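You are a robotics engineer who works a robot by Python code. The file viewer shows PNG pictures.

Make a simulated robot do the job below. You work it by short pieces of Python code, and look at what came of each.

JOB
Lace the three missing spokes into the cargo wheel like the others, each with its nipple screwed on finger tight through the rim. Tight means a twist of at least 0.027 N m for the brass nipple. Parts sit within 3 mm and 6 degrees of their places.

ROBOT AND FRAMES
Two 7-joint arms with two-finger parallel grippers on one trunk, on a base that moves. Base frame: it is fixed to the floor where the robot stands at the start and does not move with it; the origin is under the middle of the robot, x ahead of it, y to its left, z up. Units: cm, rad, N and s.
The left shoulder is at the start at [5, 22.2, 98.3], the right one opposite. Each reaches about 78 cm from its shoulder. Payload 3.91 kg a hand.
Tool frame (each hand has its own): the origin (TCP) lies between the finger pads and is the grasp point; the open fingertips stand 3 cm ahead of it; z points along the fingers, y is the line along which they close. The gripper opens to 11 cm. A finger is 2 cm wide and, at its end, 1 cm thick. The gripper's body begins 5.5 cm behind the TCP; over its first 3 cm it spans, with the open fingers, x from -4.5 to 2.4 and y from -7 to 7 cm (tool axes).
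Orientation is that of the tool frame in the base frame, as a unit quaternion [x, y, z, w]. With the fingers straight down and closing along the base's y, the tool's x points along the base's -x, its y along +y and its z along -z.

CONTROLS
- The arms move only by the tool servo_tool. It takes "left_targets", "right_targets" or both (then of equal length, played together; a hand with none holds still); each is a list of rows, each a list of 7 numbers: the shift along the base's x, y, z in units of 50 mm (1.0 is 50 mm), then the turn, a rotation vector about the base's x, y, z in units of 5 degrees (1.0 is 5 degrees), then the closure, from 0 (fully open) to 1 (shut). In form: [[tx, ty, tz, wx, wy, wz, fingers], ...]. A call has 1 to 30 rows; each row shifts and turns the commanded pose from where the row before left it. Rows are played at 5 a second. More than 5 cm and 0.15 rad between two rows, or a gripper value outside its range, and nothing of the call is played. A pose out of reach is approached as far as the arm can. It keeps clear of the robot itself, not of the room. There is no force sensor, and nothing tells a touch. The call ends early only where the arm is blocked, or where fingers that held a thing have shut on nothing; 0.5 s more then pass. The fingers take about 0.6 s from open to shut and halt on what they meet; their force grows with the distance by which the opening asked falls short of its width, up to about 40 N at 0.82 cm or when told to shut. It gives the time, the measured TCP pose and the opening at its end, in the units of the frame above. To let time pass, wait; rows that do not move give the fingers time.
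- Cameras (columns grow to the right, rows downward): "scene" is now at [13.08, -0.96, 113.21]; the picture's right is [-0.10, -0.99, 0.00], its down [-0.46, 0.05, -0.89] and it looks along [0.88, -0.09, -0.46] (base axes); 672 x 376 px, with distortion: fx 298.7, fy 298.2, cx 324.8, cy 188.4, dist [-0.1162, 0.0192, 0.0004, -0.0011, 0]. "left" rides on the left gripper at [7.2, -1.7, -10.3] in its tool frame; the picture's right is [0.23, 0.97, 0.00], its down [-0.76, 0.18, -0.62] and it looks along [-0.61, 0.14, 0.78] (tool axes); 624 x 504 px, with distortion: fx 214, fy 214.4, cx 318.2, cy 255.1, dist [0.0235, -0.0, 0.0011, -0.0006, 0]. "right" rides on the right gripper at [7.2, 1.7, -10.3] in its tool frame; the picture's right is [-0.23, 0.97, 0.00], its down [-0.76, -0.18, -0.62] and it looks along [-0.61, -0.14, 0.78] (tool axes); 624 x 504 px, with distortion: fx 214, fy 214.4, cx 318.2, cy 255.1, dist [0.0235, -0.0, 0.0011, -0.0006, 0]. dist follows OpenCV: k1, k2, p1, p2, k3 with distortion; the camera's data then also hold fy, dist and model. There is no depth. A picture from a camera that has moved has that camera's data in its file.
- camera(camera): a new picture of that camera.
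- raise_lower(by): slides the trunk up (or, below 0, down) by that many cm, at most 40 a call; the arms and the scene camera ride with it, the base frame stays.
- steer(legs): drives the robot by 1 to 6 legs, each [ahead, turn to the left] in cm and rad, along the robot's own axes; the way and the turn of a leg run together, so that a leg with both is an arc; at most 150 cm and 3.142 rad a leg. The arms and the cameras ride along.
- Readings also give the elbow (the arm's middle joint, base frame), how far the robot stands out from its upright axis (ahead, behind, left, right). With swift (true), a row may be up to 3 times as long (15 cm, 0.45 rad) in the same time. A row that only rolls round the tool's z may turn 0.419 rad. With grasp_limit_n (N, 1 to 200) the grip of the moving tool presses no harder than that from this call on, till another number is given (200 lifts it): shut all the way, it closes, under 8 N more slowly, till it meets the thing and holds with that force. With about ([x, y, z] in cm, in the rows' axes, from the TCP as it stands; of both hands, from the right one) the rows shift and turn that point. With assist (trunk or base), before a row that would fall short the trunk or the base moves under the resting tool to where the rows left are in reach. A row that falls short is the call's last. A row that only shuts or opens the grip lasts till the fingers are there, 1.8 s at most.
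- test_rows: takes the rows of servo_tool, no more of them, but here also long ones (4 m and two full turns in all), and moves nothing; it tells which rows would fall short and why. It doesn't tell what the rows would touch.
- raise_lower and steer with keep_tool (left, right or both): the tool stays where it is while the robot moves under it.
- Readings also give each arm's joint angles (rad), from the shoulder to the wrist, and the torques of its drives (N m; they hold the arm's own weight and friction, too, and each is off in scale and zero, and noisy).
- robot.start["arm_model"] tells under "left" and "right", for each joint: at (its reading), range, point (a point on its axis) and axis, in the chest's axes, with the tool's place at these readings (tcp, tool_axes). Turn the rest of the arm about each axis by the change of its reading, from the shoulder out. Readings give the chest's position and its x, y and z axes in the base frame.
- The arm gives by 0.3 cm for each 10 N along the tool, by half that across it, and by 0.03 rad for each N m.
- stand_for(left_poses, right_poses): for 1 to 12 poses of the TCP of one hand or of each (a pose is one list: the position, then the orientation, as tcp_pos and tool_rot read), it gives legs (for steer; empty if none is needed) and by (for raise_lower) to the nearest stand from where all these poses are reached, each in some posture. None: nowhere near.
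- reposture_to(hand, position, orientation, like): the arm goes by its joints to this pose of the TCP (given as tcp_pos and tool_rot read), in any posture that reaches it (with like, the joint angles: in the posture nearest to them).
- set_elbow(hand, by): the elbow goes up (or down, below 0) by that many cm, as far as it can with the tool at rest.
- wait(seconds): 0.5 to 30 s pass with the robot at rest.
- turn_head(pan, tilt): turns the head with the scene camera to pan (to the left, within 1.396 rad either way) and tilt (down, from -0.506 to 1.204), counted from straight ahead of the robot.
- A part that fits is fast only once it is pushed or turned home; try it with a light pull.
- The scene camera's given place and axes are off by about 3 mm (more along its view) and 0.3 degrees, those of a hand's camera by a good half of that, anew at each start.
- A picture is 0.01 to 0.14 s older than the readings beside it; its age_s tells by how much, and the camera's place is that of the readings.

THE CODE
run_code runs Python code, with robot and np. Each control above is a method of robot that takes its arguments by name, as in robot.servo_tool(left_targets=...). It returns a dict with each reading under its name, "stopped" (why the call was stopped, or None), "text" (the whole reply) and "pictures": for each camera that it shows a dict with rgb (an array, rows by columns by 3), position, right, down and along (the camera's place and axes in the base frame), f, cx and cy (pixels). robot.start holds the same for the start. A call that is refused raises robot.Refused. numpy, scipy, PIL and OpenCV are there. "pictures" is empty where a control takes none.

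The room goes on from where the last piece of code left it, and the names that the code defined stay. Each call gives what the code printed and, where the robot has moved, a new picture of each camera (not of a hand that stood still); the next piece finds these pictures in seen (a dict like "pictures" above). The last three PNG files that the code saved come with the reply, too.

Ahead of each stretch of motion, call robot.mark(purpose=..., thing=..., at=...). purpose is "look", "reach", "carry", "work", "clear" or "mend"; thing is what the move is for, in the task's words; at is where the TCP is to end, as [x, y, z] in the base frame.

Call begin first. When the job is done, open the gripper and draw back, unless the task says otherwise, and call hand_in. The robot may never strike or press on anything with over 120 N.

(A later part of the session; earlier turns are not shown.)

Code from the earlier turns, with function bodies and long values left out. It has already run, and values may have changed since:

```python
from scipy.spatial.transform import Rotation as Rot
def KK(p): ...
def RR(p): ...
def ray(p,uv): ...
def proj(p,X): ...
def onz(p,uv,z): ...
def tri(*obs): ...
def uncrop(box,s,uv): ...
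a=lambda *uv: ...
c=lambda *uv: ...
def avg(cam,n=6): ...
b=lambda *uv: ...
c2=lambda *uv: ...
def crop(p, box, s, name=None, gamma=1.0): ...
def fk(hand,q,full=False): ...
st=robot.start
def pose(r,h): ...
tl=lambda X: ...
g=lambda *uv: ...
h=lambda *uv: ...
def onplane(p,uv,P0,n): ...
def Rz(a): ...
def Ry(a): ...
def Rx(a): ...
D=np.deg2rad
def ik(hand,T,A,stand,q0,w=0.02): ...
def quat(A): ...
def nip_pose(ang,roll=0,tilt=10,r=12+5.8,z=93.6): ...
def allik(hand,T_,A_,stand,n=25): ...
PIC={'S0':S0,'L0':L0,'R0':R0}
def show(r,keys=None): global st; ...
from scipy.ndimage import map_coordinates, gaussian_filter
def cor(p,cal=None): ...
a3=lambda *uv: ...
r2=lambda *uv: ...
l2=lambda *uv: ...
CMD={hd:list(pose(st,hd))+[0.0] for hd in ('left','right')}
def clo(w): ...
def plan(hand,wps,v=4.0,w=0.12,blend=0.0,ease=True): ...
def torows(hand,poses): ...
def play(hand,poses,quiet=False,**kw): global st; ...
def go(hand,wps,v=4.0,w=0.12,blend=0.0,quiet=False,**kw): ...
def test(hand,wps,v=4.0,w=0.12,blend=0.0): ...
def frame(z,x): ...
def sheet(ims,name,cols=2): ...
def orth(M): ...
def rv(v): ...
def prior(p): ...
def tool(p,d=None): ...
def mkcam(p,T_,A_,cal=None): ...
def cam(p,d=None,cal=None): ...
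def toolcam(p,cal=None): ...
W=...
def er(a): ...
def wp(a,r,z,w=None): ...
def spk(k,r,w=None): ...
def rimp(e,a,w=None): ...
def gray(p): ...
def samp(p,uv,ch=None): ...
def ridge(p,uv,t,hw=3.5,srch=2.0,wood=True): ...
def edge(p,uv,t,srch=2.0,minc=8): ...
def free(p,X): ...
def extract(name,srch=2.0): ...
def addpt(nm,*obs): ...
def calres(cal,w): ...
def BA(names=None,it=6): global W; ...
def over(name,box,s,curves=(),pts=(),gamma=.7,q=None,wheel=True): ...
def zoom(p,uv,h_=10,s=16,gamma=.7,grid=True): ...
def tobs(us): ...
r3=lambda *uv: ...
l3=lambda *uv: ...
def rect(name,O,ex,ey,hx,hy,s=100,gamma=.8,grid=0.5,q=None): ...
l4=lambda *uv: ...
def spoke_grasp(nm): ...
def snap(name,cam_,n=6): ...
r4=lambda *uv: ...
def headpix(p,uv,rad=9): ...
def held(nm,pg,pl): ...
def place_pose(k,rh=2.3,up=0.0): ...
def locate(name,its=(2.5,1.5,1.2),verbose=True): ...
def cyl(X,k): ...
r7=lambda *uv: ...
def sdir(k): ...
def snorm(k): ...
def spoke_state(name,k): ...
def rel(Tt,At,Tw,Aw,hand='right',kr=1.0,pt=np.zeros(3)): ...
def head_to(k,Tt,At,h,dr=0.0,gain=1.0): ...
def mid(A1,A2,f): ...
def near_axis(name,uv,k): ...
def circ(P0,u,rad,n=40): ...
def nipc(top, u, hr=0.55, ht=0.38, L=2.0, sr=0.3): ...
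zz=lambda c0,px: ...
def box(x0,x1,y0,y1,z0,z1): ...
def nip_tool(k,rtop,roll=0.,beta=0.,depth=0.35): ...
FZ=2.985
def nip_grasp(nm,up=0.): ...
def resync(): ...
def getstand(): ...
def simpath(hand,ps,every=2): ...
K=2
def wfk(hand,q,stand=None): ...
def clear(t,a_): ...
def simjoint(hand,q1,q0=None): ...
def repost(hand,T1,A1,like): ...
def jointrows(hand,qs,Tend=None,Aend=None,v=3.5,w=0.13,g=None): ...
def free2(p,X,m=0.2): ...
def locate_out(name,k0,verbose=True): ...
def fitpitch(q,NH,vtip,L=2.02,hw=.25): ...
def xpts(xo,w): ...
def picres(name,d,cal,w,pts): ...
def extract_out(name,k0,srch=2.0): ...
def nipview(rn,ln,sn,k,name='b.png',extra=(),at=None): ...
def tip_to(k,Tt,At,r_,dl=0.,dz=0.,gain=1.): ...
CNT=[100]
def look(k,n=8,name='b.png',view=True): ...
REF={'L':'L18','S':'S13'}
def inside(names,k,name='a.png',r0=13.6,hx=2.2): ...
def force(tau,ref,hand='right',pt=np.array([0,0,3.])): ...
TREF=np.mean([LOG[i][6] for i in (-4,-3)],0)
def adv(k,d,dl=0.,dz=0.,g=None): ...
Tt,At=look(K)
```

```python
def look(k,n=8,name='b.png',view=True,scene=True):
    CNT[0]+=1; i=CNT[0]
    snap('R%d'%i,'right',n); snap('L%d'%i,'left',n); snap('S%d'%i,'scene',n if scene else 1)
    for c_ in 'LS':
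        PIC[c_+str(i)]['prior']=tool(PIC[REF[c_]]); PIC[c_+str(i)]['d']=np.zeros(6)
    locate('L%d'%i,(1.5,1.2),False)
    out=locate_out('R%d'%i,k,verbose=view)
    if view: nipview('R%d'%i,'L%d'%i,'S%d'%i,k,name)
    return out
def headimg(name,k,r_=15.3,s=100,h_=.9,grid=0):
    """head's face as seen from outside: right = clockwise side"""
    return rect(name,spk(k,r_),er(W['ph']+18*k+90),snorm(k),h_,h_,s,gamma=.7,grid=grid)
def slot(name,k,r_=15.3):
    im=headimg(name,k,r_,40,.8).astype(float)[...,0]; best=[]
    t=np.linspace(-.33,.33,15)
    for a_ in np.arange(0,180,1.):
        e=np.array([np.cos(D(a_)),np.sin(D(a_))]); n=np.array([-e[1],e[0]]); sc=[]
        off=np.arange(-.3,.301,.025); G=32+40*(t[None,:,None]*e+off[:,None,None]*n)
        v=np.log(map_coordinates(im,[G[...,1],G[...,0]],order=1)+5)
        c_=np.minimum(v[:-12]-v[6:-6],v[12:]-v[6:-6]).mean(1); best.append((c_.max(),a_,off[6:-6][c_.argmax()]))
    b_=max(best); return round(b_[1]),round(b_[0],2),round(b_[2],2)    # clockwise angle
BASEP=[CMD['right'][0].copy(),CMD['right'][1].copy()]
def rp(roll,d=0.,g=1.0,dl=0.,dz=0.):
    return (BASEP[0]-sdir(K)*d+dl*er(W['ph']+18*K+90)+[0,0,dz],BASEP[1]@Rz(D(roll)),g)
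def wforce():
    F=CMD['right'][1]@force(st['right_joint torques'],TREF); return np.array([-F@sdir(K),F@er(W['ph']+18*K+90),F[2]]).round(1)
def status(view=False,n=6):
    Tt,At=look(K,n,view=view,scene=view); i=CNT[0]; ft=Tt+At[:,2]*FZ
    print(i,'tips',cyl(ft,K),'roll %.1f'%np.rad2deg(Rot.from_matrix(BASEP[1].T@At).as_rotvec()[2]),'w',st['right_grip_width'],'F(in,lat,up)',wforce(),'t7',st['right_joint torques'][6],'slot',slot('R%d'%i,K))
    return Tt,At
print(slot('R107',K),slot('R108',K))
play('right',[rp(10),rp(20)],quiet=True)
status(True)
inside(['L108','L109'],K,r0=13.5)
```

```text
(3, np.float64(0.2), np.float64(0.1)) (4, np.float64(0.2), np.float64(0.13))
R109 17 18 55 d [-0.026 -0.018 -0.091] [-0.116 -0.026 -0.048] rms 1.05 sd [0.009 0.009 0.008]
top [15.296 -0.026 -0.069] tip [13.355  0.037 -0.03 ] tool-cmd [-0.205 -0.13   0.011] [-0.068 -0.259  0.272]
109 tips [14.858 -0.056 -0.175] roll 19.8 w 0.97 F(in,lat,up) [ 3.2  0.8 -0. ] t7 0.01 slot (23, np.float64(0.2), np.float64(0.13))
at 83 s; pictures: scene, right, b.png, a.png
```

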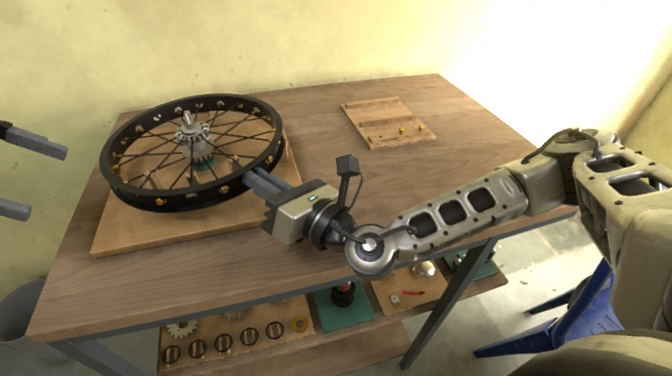

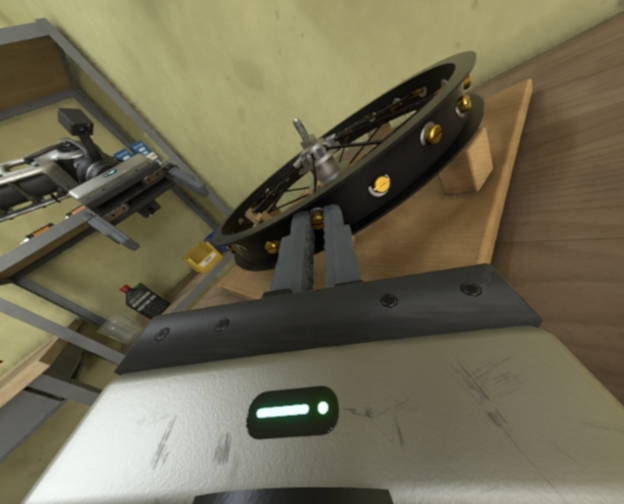

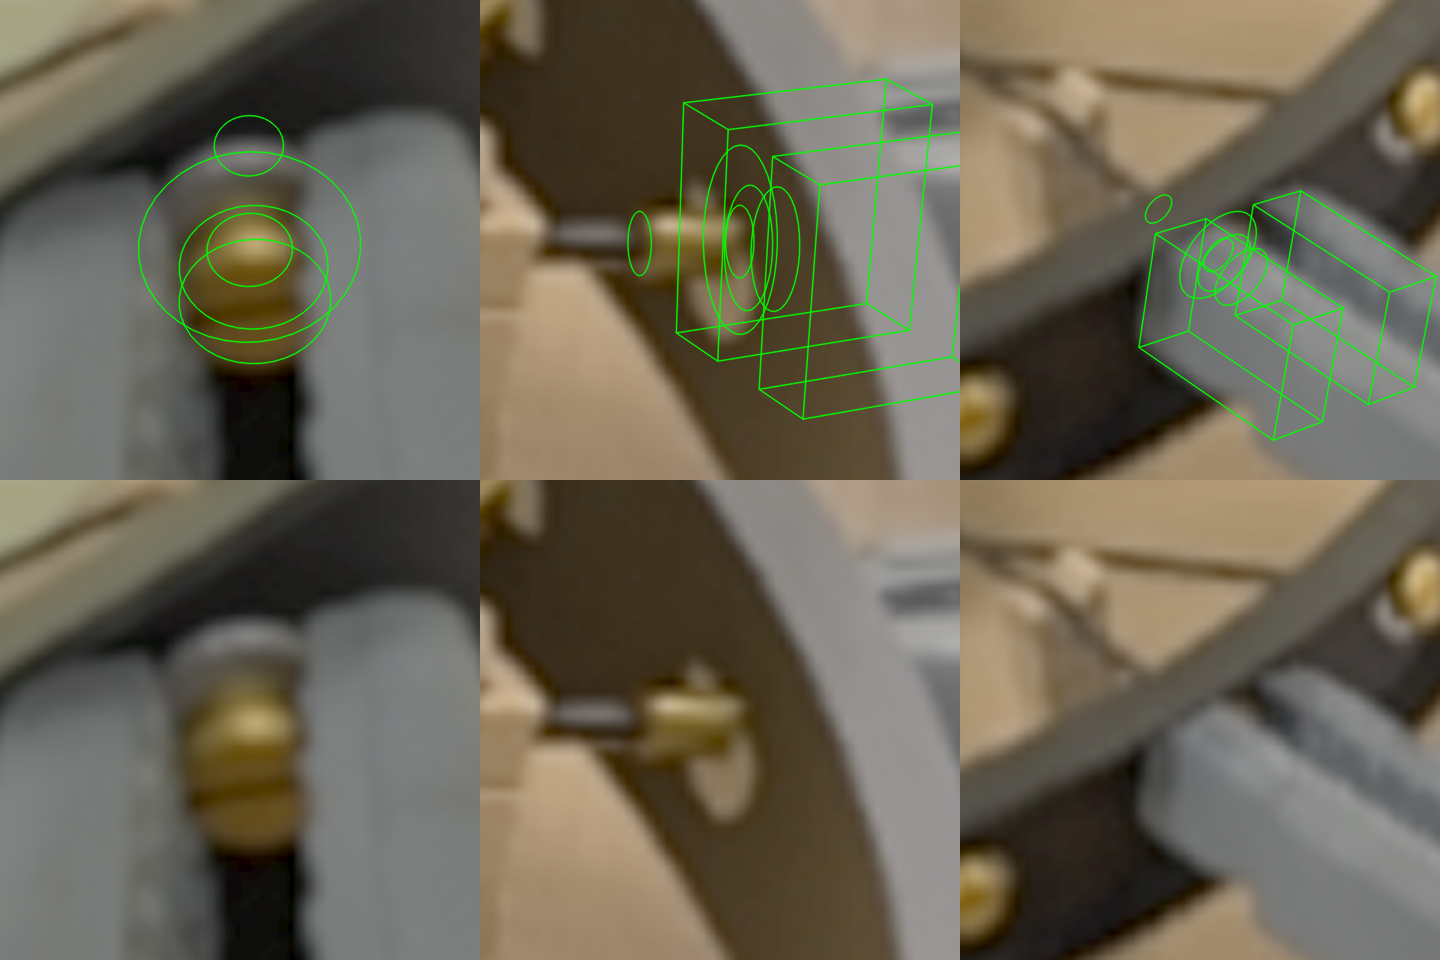

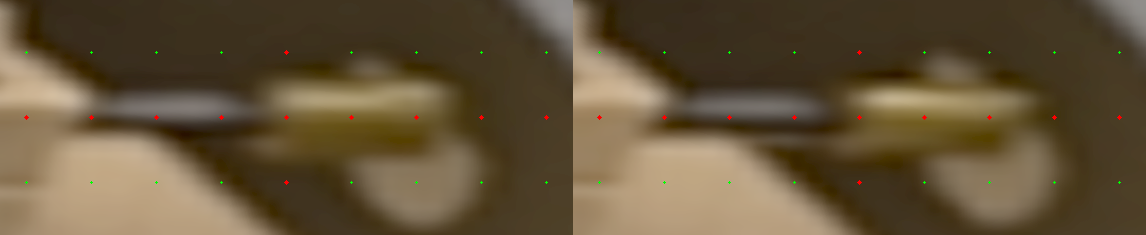

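```python
GO=clo(1.4)
play('right',[rp(20,0,GO),rp(0,-.1,GO,0,.03),rp(-20,-.18,GO,0,.03)],quiet=True); status()
play('right',[rp(-20,-.18,1,0,.03)],quiet=True); status()
play('right',[rp(-7,-.09,1,0,.03),rp(7,-.09,1,0,.03),rp(21,-.09,1,0,.03)],quiet=True); status()
i=CNT[0]
sheet([headimg('R%d'%j,K,s=200,grid=.5) for j in range(i-3,i+1)],'b.png',4)
inside(['L%d'%j for j in range(i-3,i+1)],K,r0=13.5)
```

```text
110 tips [14.924 -0.05  -0.111] roll -20.3 w 1.38 F(in,lat,up) [-0.7 -0.1  0.4] t7 0.0 slot (16, np.float64(0.21), np.float64(0.1))
111 tips [14.907 -0.021 -0.123] roll -19.7 w 0.99 F(in,lat,up) [-0.  -0.3  0.5] t7 -0.02 slot (17, np.float64(0.2), np.float64(0.15))
112 tips [14.877 -0.01  -0.096] roll 21.0 w 0.99 F(in,lat,up) [-0.7  1.  -0.2] t7 -0.07 slot (60, np.float64(0.16), np.float64(0.05))
at 85 s; pictures: scene, b.png, a.png
```

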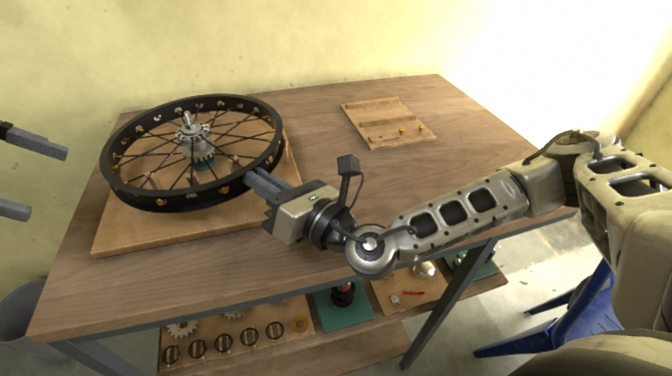

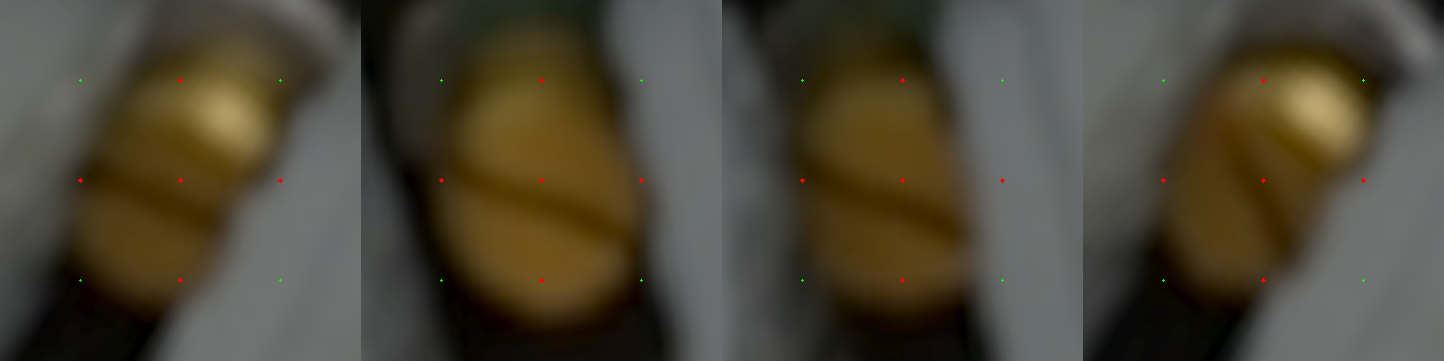

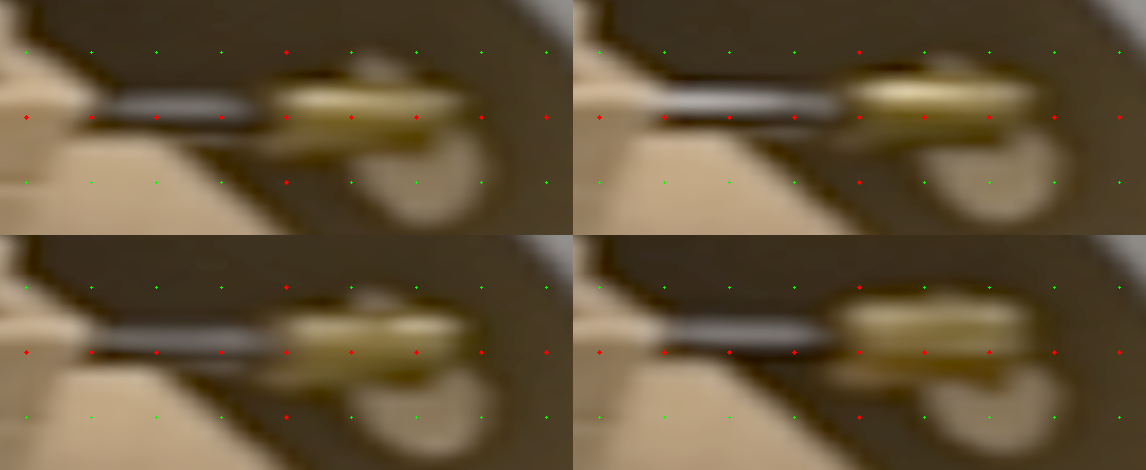

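```python
def stroke(a0=-21,a1=21,dg=-.17,dp=-.04,dl=0.,dz=.03,mid_=False,**kw):
    cur=CMD['right']; r0=np.rad2deg(Rot.from_matrix(BASEP[1].T@cur[1]).as_rotvec()[2])
    play('right',[(cur[0],cur[1],GO),rp((r0+a0)/2,dg,GO,dl,dz),rp(a0,dg,GO,dl,dz)],quiet=True)
    if mid_: status()
    play('right',[rp(a0,dg,1,dl,dz)]+[rp(a0+(a1-a0)*f,dp,1,dl,dz) for f in (1/3,2/3,1)],quiet=True,**kw)
    return status()
for j in range(4): stroke()
i=CNT[0]
sheet([headimg('R%d'%j,K,s=200,grid=.5) for j in range(i-3,i+1)],'b.png',4)
inside(['L%d'%j for j in range(i-3,i+1)],K,r0=13.5)
```

```text
113 tips [14.873 -0.044 -0.109] roll 21.0 w 0.96 F(in,lat,up) [0.9 0.6 0.4] t7 0.0 slot (90, np.float64(0.09), np.float64(0.05))
114 tips [14.866 -0.045 -0.086] roll 20.9 w 0.98 F(in,lat,up) [1.2 0.5 0.6] t7 -0.11 slot (153, np.float64(0.06), np.float64(-0.02))
115 tips [14.861 -0.002 -0.078] roll 20.9 w 0.98 F(in,lat,up) [1.1 1.6 0.4] t7 0.02 slot (163, np.float64(0.23), np.float64(-0.05))
116 tips [14.863  0.007 -0.101] roll 20.9 w 0.98 F(in,lat,up) [1.  0.6 0.6] t7 -0.05 slot (20, np.float64(0.23), np.float64(0.08))
at 97 s; pictures: scene, b.png, a.png
```

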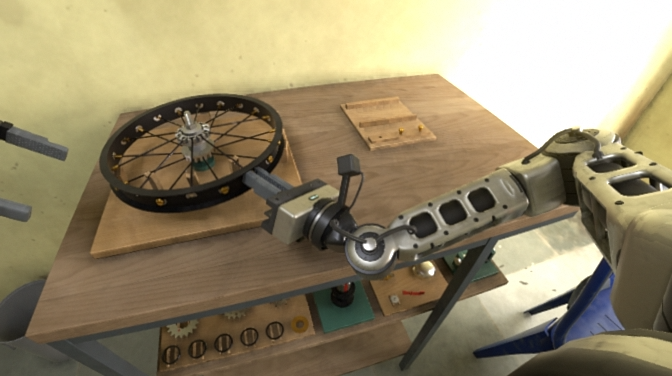

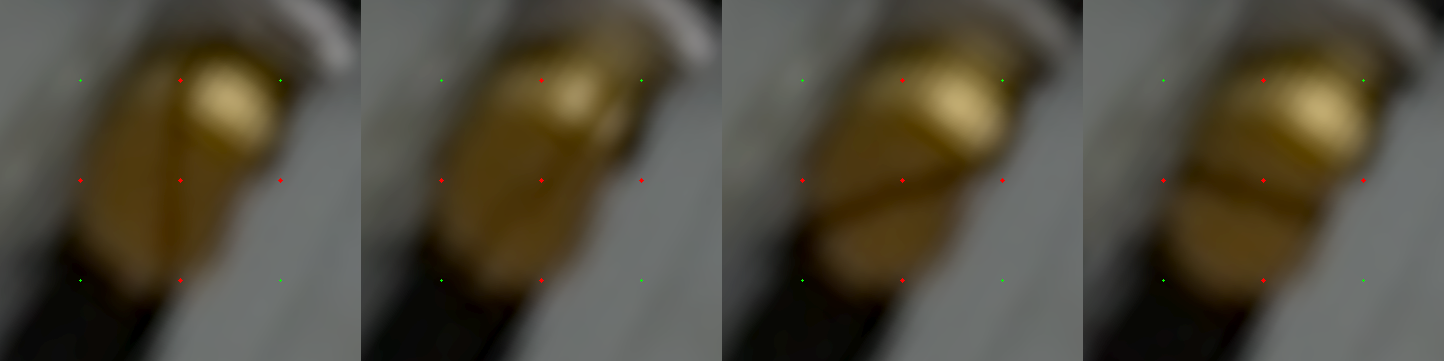

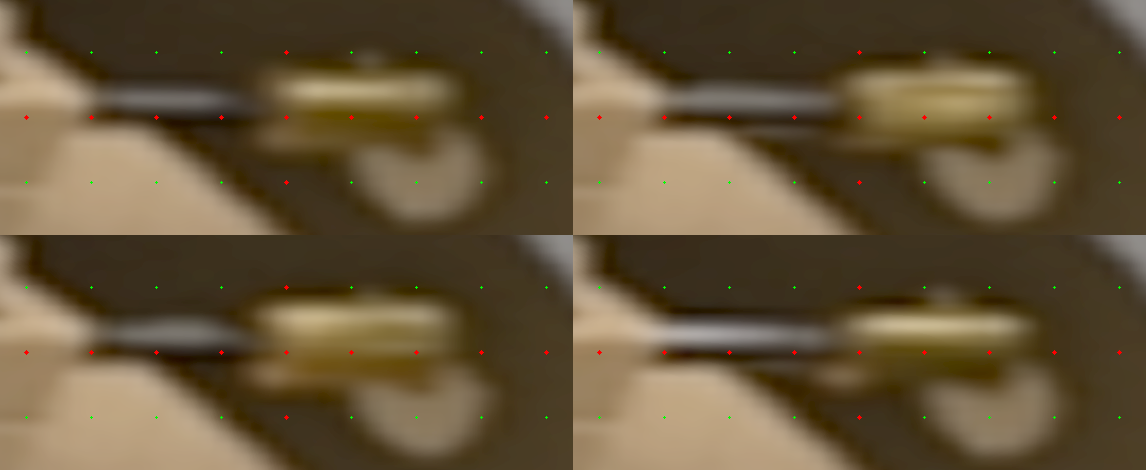

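```python
def slot(name,k,r_=15.33,guess=None):
    im=headimg(name,k,r_,40,.8).astype(float)[...,0]; best=[]
    t=np.linspace(-.3,.3,15)
    for a_ in (np.arange(0,180,1.) if guess is None else np.arange(guess[0],guess[1],1.)):
        e=np.array([np.cos(D(a_)),np.sin(D(a_))]); n=np.array([-e[1],e[0]])
        off=np.arange(-.275,.276,.025); G=32+40*(t[None,:,None]*e+off[:,None,None]*n)+[0,3]
        v=np.log(map_coordinates(im,[G[...,1],G[...,0]],order=1)+5)
        l_,r2_=v[:-12]-v[6:-6],v[12:]-v[6:-6]
        c_=np.median(np.minimum(l_,r2_)*.7+(l_+r2_)*.15,1); best.append((c_.max(),a_,off[6:-6][c_.argmax()]))
    b_=max(best); return round(b_[1]),round(float(b_[0]),2),round(float(b_[2]),2)
ANG=[200]
def strokes(n,stop=14,**kw):
    i0=CNT[0]
    for j in range(n):
        stroke(**kw); a_=slot('R%d'%CNT[0],K,guess=(ANG[-1]-12,ANG[-1]+55)); ANG.append(a_[0]); print('    angle',a_)
        if st['stopped'] or st['right_grip_width']<0.8 or ANG[-1]-ANG[-2]<stop: break
    js=list(range(i0+1,CNT[0]+1))[-12:]
    sheet([headimg('R%d'%j,K,s=150,grid=.5) for j in js],'b.png',4)
    inside(['L%d'%j for j in js],K,r0=13.5)
strokes(8,dp=-.08)
```

```text
117 tips [14.857 -0.064 -0.163] roll 20.8 w 0.96 F(in,lat,up) [ 3.   1.3 -0.3] t7 0.02 slot (49, 0.23, 0.05)
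    angle (229, 0.23, -0.05)
118 tips [14.863 -0.038 -0.13 ] roll 20.9 w 1.0 F(in,lat,up) [-1.7  0.6  0.3] t7 -0.01 slot (86, 0.1, 0.03)
    angle (266, 0.1, -0.02)
119 tips [14.853 -0.088 -0.18 ] roll 20.8 w 1.0 F(in,lat,up) [-0.9 -0.1  0.5] t7 0.02 slot (130, 0.07, 0.08)
    angle (310, 0.07, -0.07)
120 tips [14.857 -0.049 -0.151] roll 21.0 w 0.96 F(in,lat,up) [0.9 0.9 0.4] t7 0.01 slot (166, 0.23, 0.0)
    angle (346, 0.23, 0.0)
121 tips [14.856 -0.094 -0.112] roll 20.8 w 0.97 F(in,lat,up) [-1.   0.   0.4] t7 -0.08 slot (14, 0.26, 0.03)
    angle (374, 0.26, 0.03)
122 tips [14.863 -0.067 -0.14 ] roll 20.8 w 0.96 F(in,lat,up) [-1.8 -0.1  0.4] t7 0.01 slot (44, 0.21, 0.03)
    angle (404, 0.21, 0.03)
123 tips [14.858 -0.057 -0.16 ] roll 20.8 w 0.99 F(in,lat,up) [0.4 0.9 0.8] t7 -0.03 slot (87, 0.19, 0.0)
    angle (447, 0.19, 0.0)
124 tips [14.855 -0.058 -0.108] roll 20.7 w 0.97 F(in,lat,up) [-2.   0.2  0.5] t7 0.03 slot (91, 0.06, -0.1)
    angle (451, 0.06, -0.1)
at 120 s; pictures: scene, b.png, a.png
```

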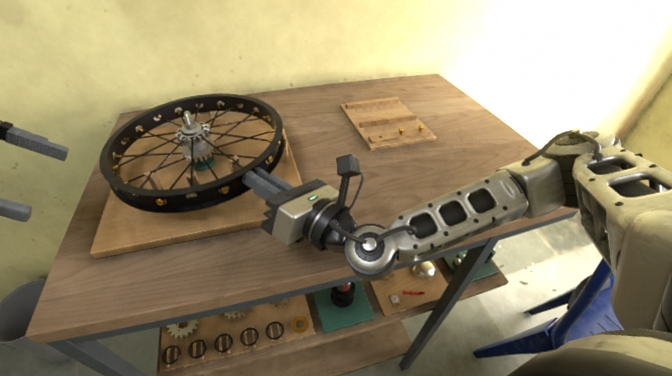

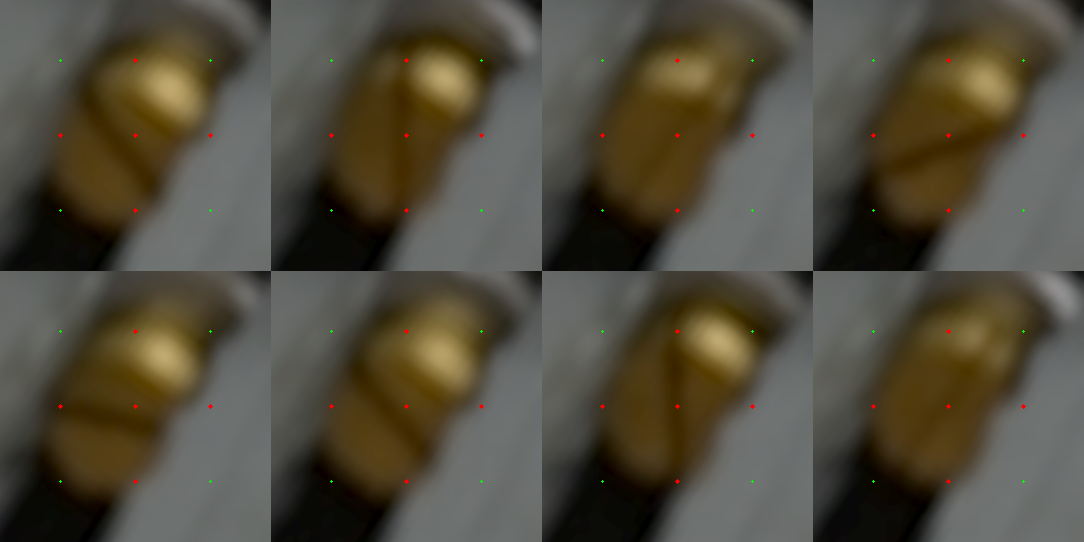

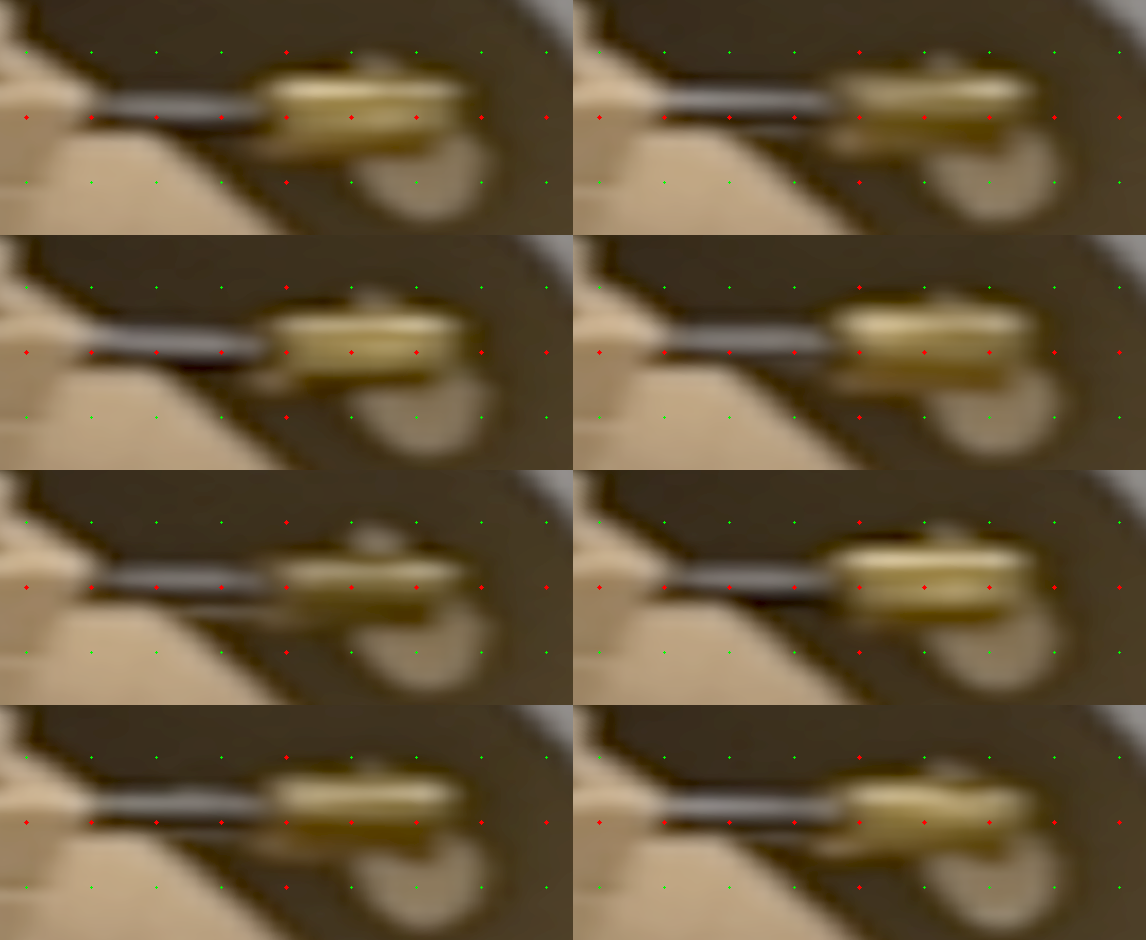

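```python
ANG[-1]=483
robot.mark(purpose='work',thing='first nipple',at=list(BASEP[0]))
play('right',[rp(21,-.2,1,0,.03),rp(21,-.32,1,0,.03)],quiet=True); status(True)
inside(['L124','L125'],K,r0=13.5)
```

```text
R125 10 19 55 d [-0.051  0.017 -0.136] [-0.114 -0.026 -0.001] rms 1.05 sd [0.01  0.009 0.008]
top [15.432  0.035 -0.043] tip [13.49   0.098 -0.004] tool-cmd [-0.02  -0.082  0.034] [-0.31  -0.441  0.318]
125 tips [14.994  0.003 -0.148] roll 20.5 w 0.97 F(in,lat,up) [-6.3  1.2 -0.2] t7 -0.1 slot (130, 0.07, 0.0)
at 120 s; pictures: scene, b.png, a.png
```

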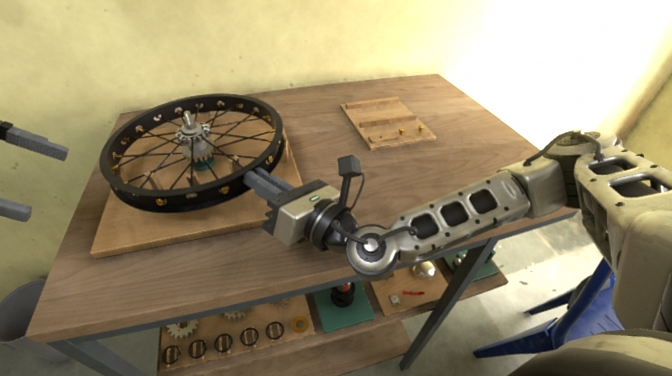

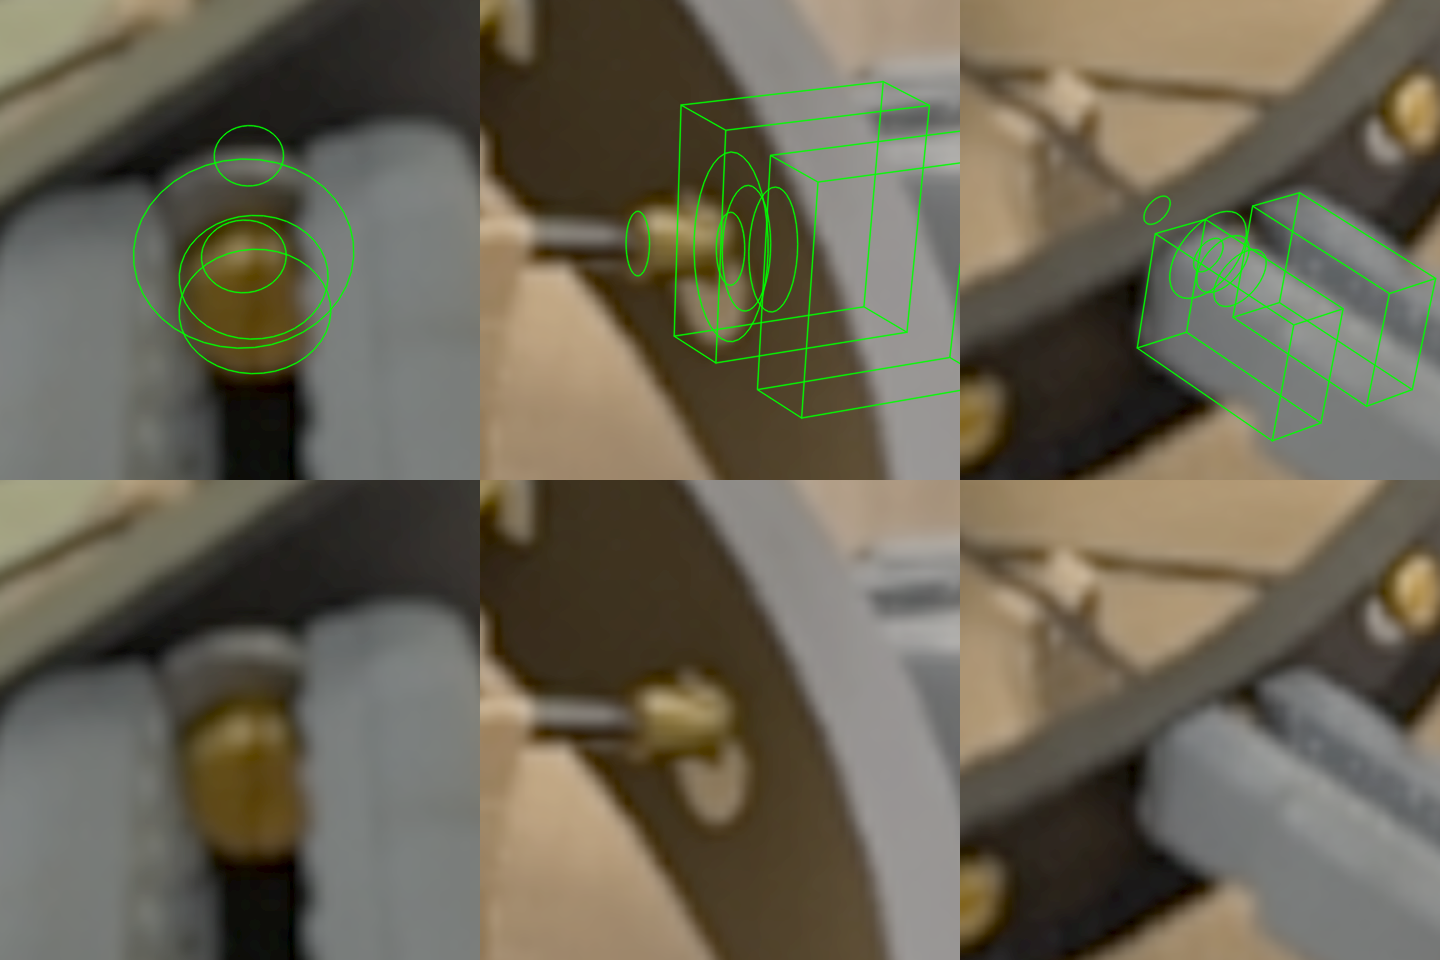

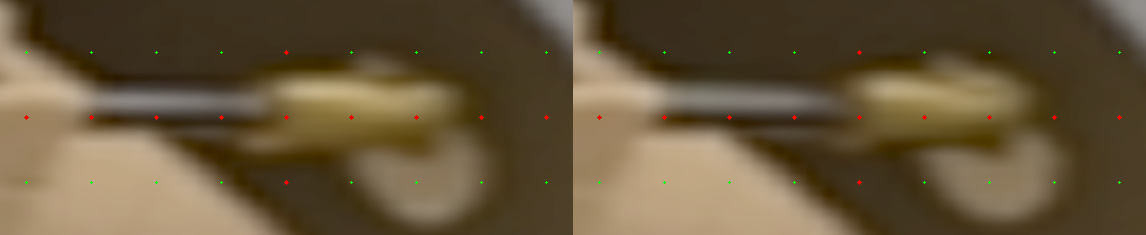

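```python
play('right',[rp(21,-.12,1,0,.03)],quiet=True)
def strokes(n,stop=14,**kw):
    js=[]
    for j in range(n):
        stroke(**kw); js.append(CNT[0]); a_=slot('R%d'%CNT[0],K,guess=(ANG[-1]-12,ANG[-1]+55))
        unsure=a_[1]<0.085
        ANG.append(ANG[-1]+35 if unsure else a_[0]); print('    angle',a_,'unsure' if unsure else '')
        if st['stopped'] or st['right_grip_width']<0.8 or ANG[-1]-ANG[-2]<stop or (unsure and UNS[0]): UNS[0]=unsure; break
        UNS[0]=unsure
    js=js[-12:]
    sheet([headimg('R%d'%j,K,s=150,grid=.5) for j in js],'b.png',4)
    inside(['L%d'%j for j in js],K,r0=13.5)
UNS=[False]
strokes(8,dg=-.15,dp=-.12,dl=.02)
```

```text
126 tips [14.868 -0.004 -0.179] roll 20.7 w 0.99 F(in,lat,up) [-0.3  0.3  0.3] t7 0.01 slot (161, 0.23, -0.02)
    angle (521, 0.23, -0.02) 
127 tips [14.845 -0.024 -0.169] roll 20.7 w 0.98 F(in,lat,up) [-1.3  1.1  0.1] t7 -0.09 slot (10, 0.26, -0.02)
    angle (550, 0.26, 0.03) 
128 tips [14.864  0.001 -0.129] roll 20.9 w 0.96 F(in,lat,up) [-1.3  1.4  0.1] t7 -0.09 slot (33, 0.17, -0.02)
    angle (573, 0.17, 0.03) 
129 tips [14.856 -0.015 -0.135] roll 21.0 w 0.96 F(in,lat,up) [-1.3  0.7  0.1] t7 -0.09 slot (66, 0.22, -0.02)
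    angle (606, 0.22, 0.03) 
130 tips [14.853 -0.06  -0.161] roll 20.7 w 0.94 F(in,lat,up) [-0.9  0.1  0.4] t7 0.04 slot (91, 0.07, 0.03)
    angle (631, 0.07, -0.02) unsure
131 tips [14.842 -0.019 -0.172] roll 20.5 w 0.96 F(in,lat,up) [ 0.7  1.8 -0.1] t7 -0.05 slot (143, 0.08, 0.03)
    angle (683, 0.08, -0.02) unsure
at 138 s; pictures: scene, b.png, a.png
```

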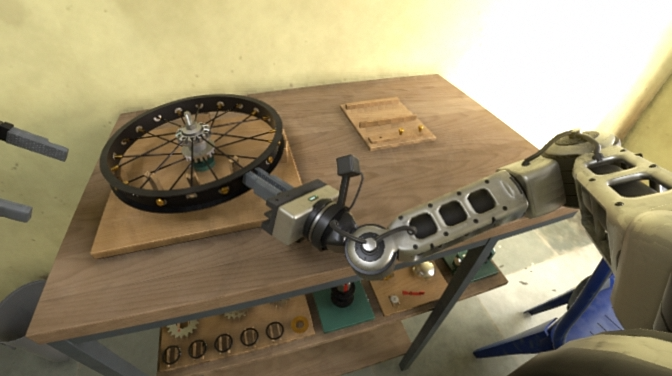

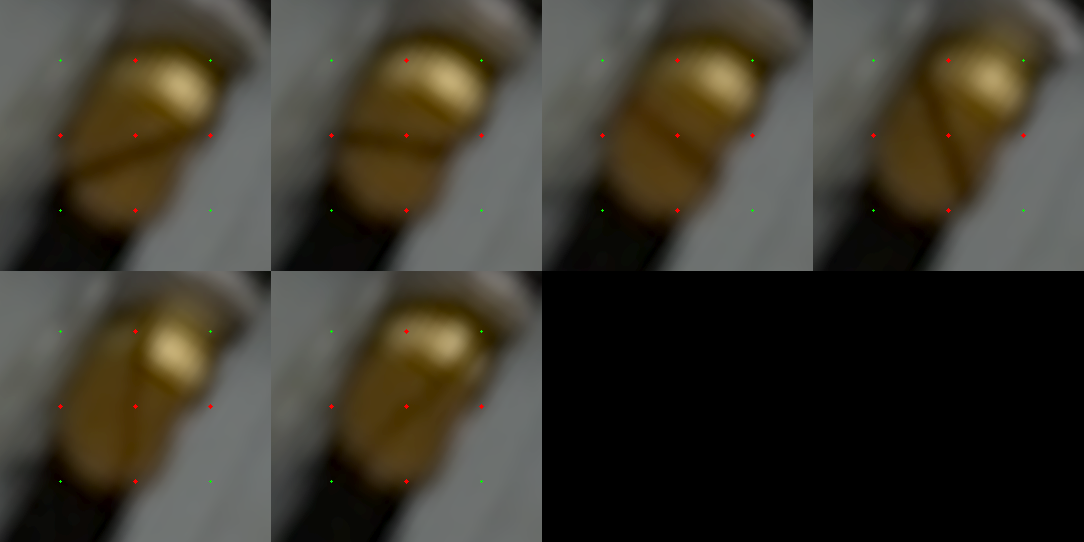

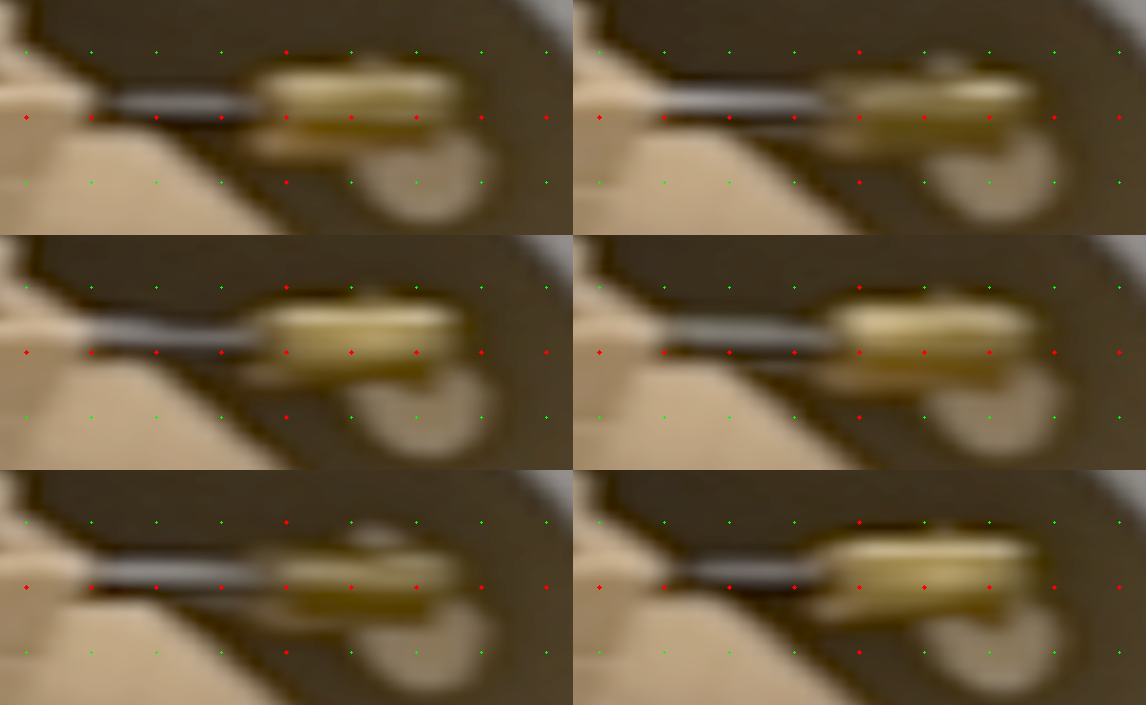

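```python
ANG[-1]=672; UNS[0]=False
strokes(1,dg=-.15,dp=-.12,dl=.02,mid_=True,grasp_limit_n=5)
strokes(1,dg=-.15,dp=-.12,dl=.02,mid_=True)
i=CNT[0]
sheet([headimg('R%d'%j,K,s=150,grid=.5) for j in range(i-4,i+1)],'b.png',5)
inside(['L%d'%j for j in range(i-3,i+1)],K,r0=13.5)
```

```text
132 tips [14.895 -0.004 -0.122] roll -21.2 w 1.36 F(in,lat,up) [-0.2 -0.  -0.2] t7 -0.08 slot (133, 0.21, 0.0)
133 tips [14.864 -0.041 -0.122] roll 20.7 w 0.98 F(in,lat,up) [-1.1  0.6  0.5] t7 -0.02 slot (172, 0.22, 0.03)
    angle (712, 0.22, -0.02) 
134 tips [14.898  0.033 -0.123] roll -21.4 w 1.37 F(in,lat,up) [ 1.6 -0.1 -0.4] t7 -0.04 slot (158, 0.23, 0.03)
135 tips [14.855 -0.06  -0.14 ] roll 20.9 w 0.97 F(in,lat,up) [0.  0.8 0.2] t7 -0.02 slot (22, 0.24, -0.05)
    angle (742, 0.24, -0.05)
at 143 s; pictures: scene, b.png, a.png
```

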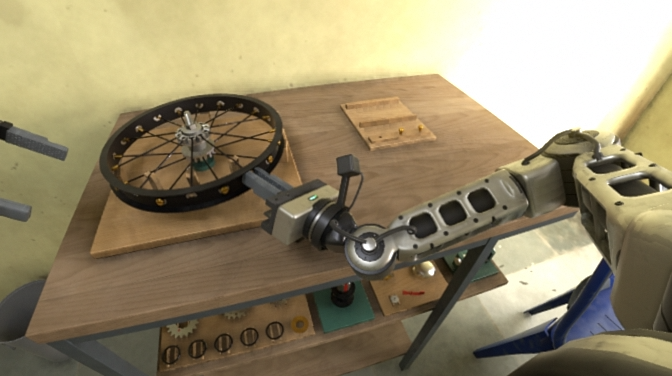

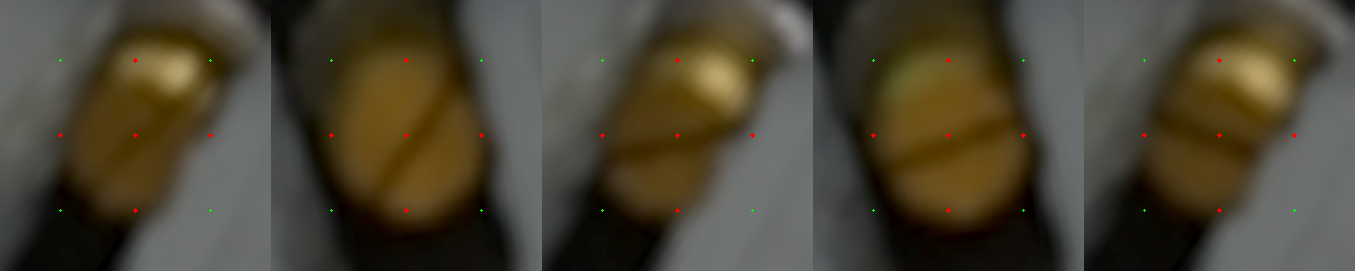

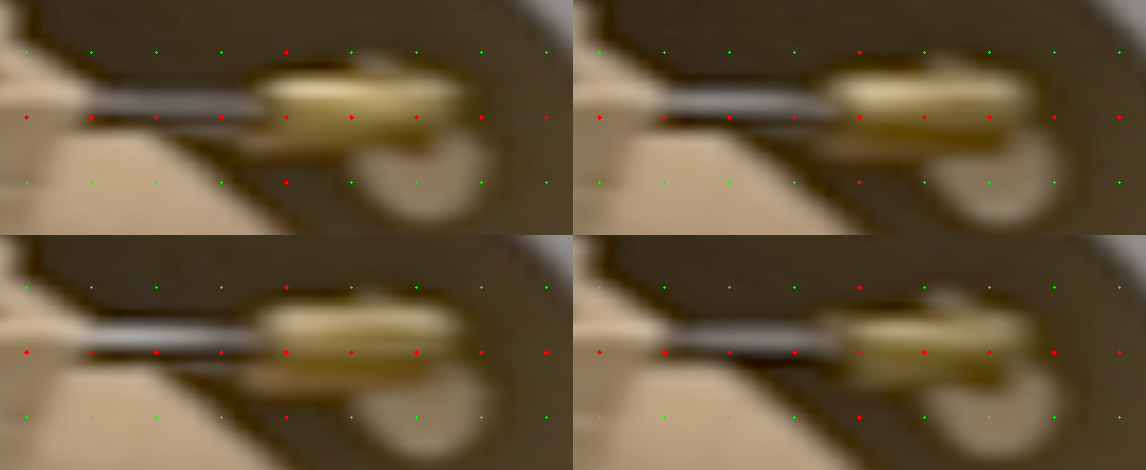

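```python
def strokes(n,stop=30,**kw):
    js=[]
    for j in range(n):
        stroke(mid_=True,**kw); i=CNT[0]; js+=[i-1,i]
        a0=slot('R%d'%(i-1),K,guess=(ANG[-1]-25,ANG[-1]+12)); b0=a0[0] if a0[1]>=.1 else ANG[-1]-9
        a1=slot('R%d'%i,K,guess=(b0-8,b0+55)); b1=a1[0] if a1[1]>=.1 else b0+41
        ANG.append(b1); print('    angle',a0,a1,'gain',b1-b0)
        if st['stopped'] or st['right_grip_width']<0.8 or b1-b0<stop or b0-ANG[-2]<-22 or max(a0[1],a1[1])<.1: break
    js=js[-16:]
    sheet([headimg('R%d'%j,K,s=130,grid=.5) for j in js],'b.png',6)
    inside(['L%d'%j for j in js[1::2]],K,r0=13.5)
strokes(8,dg=-.15,dp=-.12,dl=.02)
```

```text
136 tips [14.911 -0.044 -0.152] roll -21.2 w 1.37 F(in,lat,up) [ 0.8 -0.1  0.5] t7 -0.06 slot (10, 0.24, -0.02)
137 tips [14.852 -0.019 -0.133] roll 20.8 w 1.01 F(in,lat,up) [-1.8  0.2 -0.1] t7 -0.02 slot (56, 0.24, -0.05)
    angle (730, 0.24, -0.02) (776, 0.24, -0.05) gain 46
138 tips [14.891 -0.003 -0.082] roll -21.5 w 1.38 F(in,lat,up) [ 0.9 -0.1 -0.1] t7 -0.07 slot (43, 0.19, -0.02)
139 tips [14.863  0.003 -0.104] roll 20.6 w 0.98 F(in,lat,up) [-1.3  0.3 -0.2] t7 0.01 slot (90, 0.14, 0.0)
    angle (763, 0.19, -0.02) (810, 0.14, 0.0) gain 47
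140 tips [14.887 -0.037 -0.126] roll -21.4 w 1.4 F(in,lat,up) [0.9 0.3 0.1] t7 -0.07 slot (89, 0.05, 0.0)
141 tips [14.887 -0.095 -0.09 ] roll 20.7 w 1.03 F(in,lat,up) [-3.7 -0.6  0.5] t7 -0.02 slot (88, 0.05, -0.1)
    angle (809, 0.05, 0.0) (808, 0.05, -0.1) gain 41
at 152 s; pictures: scene, b.png, a.png
```

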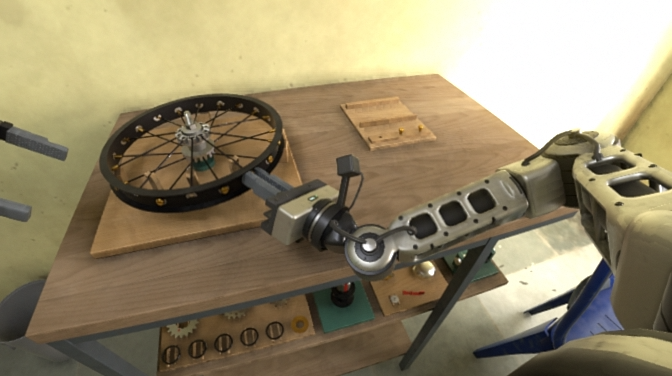

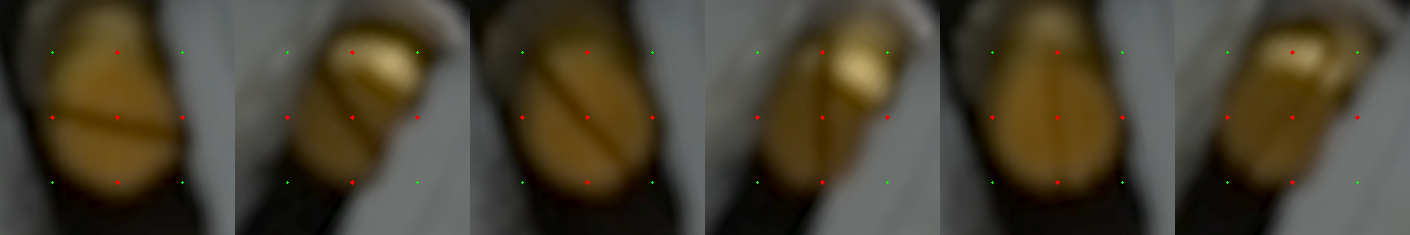

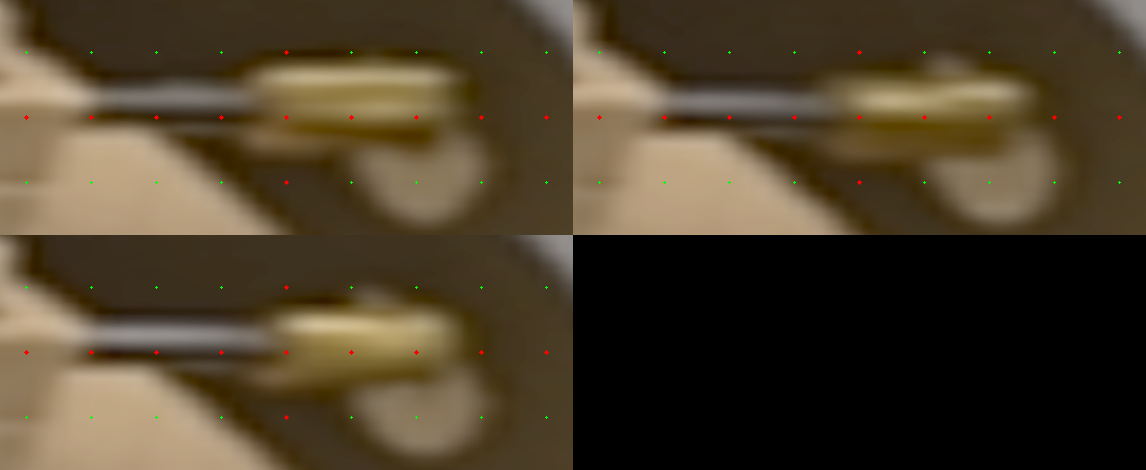

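```python
ANG[-1]=849
strokes(8,dg=-.15,dp=-.12,dl=.02)
```

```text
142 tips [14.881 -0.004 -0.124] roll -21.6 w 1.45 F(in,lat,up) [ 1.8 -0.2 -0.4] t7 0.04 slot (120, 0.2, 0.0)
143 tips [14.862 -0.078 -0.138] roll 20.6 w 1.0 F(in,lat,up) [-1.2  0.2  0.7] t7 -0.05 slot (165, 0.22, 0.0)
    angle (840, 0.2, 0.0) (885, 0.22, 0.0) gain 45
144 tips [14.972  0.073 -0.154] roll -21.4 w 1.58 F(in,lat,up) [-0.2 -0.   0.6] t7 -0.09 slot (151, 0.27, 0.03)
145 tips [14.848 -0.015 -0.176] roll 20.6 w 1.01 F(in,lat,up) [-1.   0.6  0.2] t7 -0.1 slot (13, 0.26, -0.07)
    angle (871, 0.27, 0.03) (913, 0.26, 0.08) gain 42
146 tips [14.97  -0.028 -0.133] roll -21.5 w 1.46 F(in,lat,up) [ 0.5 -0.5  0.1] t7 0.03 slot (1, 0.25, -0.05)
147 tips [14.887 -0.048 -0.151] roll 20.7 w 1.01 F(in,lat,up) [-1.7  0.4  0.3] t7 -0.02 slot (30, 0.24, -0.1)
    angle (901, 0.25, 0.05) (930, 0.24, 0.1) gain 29
at 160 s; pictures: scene, b.png, a.png
```

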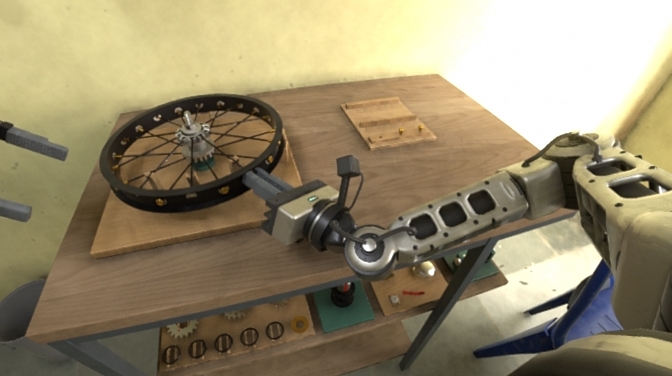

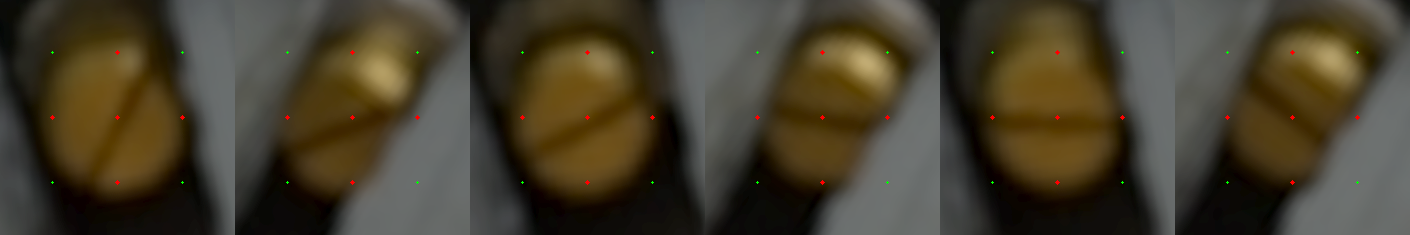

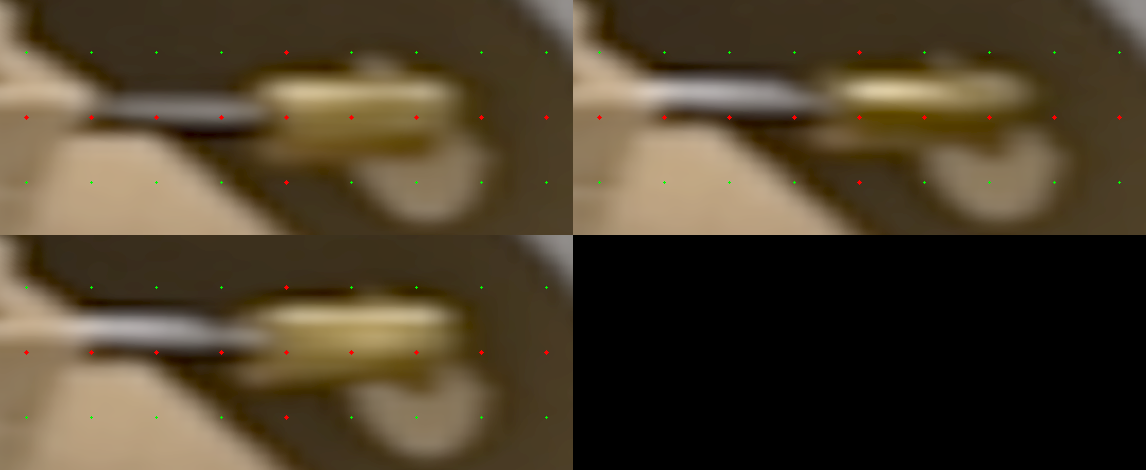

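```python
def spokeheight(name,k,rs=(3.5,4,5,6,7,8,9,10)):
    q=cam(name); out=[]
    for r_ in rs:
        u=proj(q,spk(k,r_)+[0,0,.15]); z=ridge(PIC[name],u,proj(q,spk(k,r_+.2)+[0,0,.15])-u,hw=3.5,srch=4,wood=False)
        out.append(round(float(cyl(onplane(q,z[0],spk(k,r_),er(W['ph']+18*k+90)),k)[2]),2) if z else None)
    return out
for n in ('L101','L124','L139','L143','L144','L145','L146','L147'): print(n,spokeheight(n,K))
sheet([over(n,(190,10,340,70),8,pts=[spk(K,r_) for r_ in (3,5,8,11)],wheel=False) for n in ('L101','L143','L147')],'a.png',1)
snap('Sx','scene',8)
sheet([crop(PIC[n],(165,105,265,190),7,None,.7) for n in ('S109','Sx')]+[crop(PIC[n],(275,115,375,200),7,None,.7) for n in ('R109','R147')],'b.png',2)
```

```text
L101 [0.02, 0.01, -0.01, None, None, None, -0.01, None]
L124 [0.03, 0.03, 0.01, None, None, None, -0.02, None]
L139 [0.02, None, 0.01, -0.01, None, None, -0.01, None]
L143 [0.02, None, 0.02, None, None, None, -0.03, None]
L144 [0.01, 0.0, -0.02, -0.04, None, None, -0.06, None]
L145 [None, 0.03, 0.03, None, None, 0.01, 0.02, None]
L146 [-0.04, -0.04, -0.04, None, None, -0.07, None, None]
L147 [0.04, 0.04, None, 0.01, None, None, 0.01, None]
at 160 s; pictures: a.png, b.png
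```

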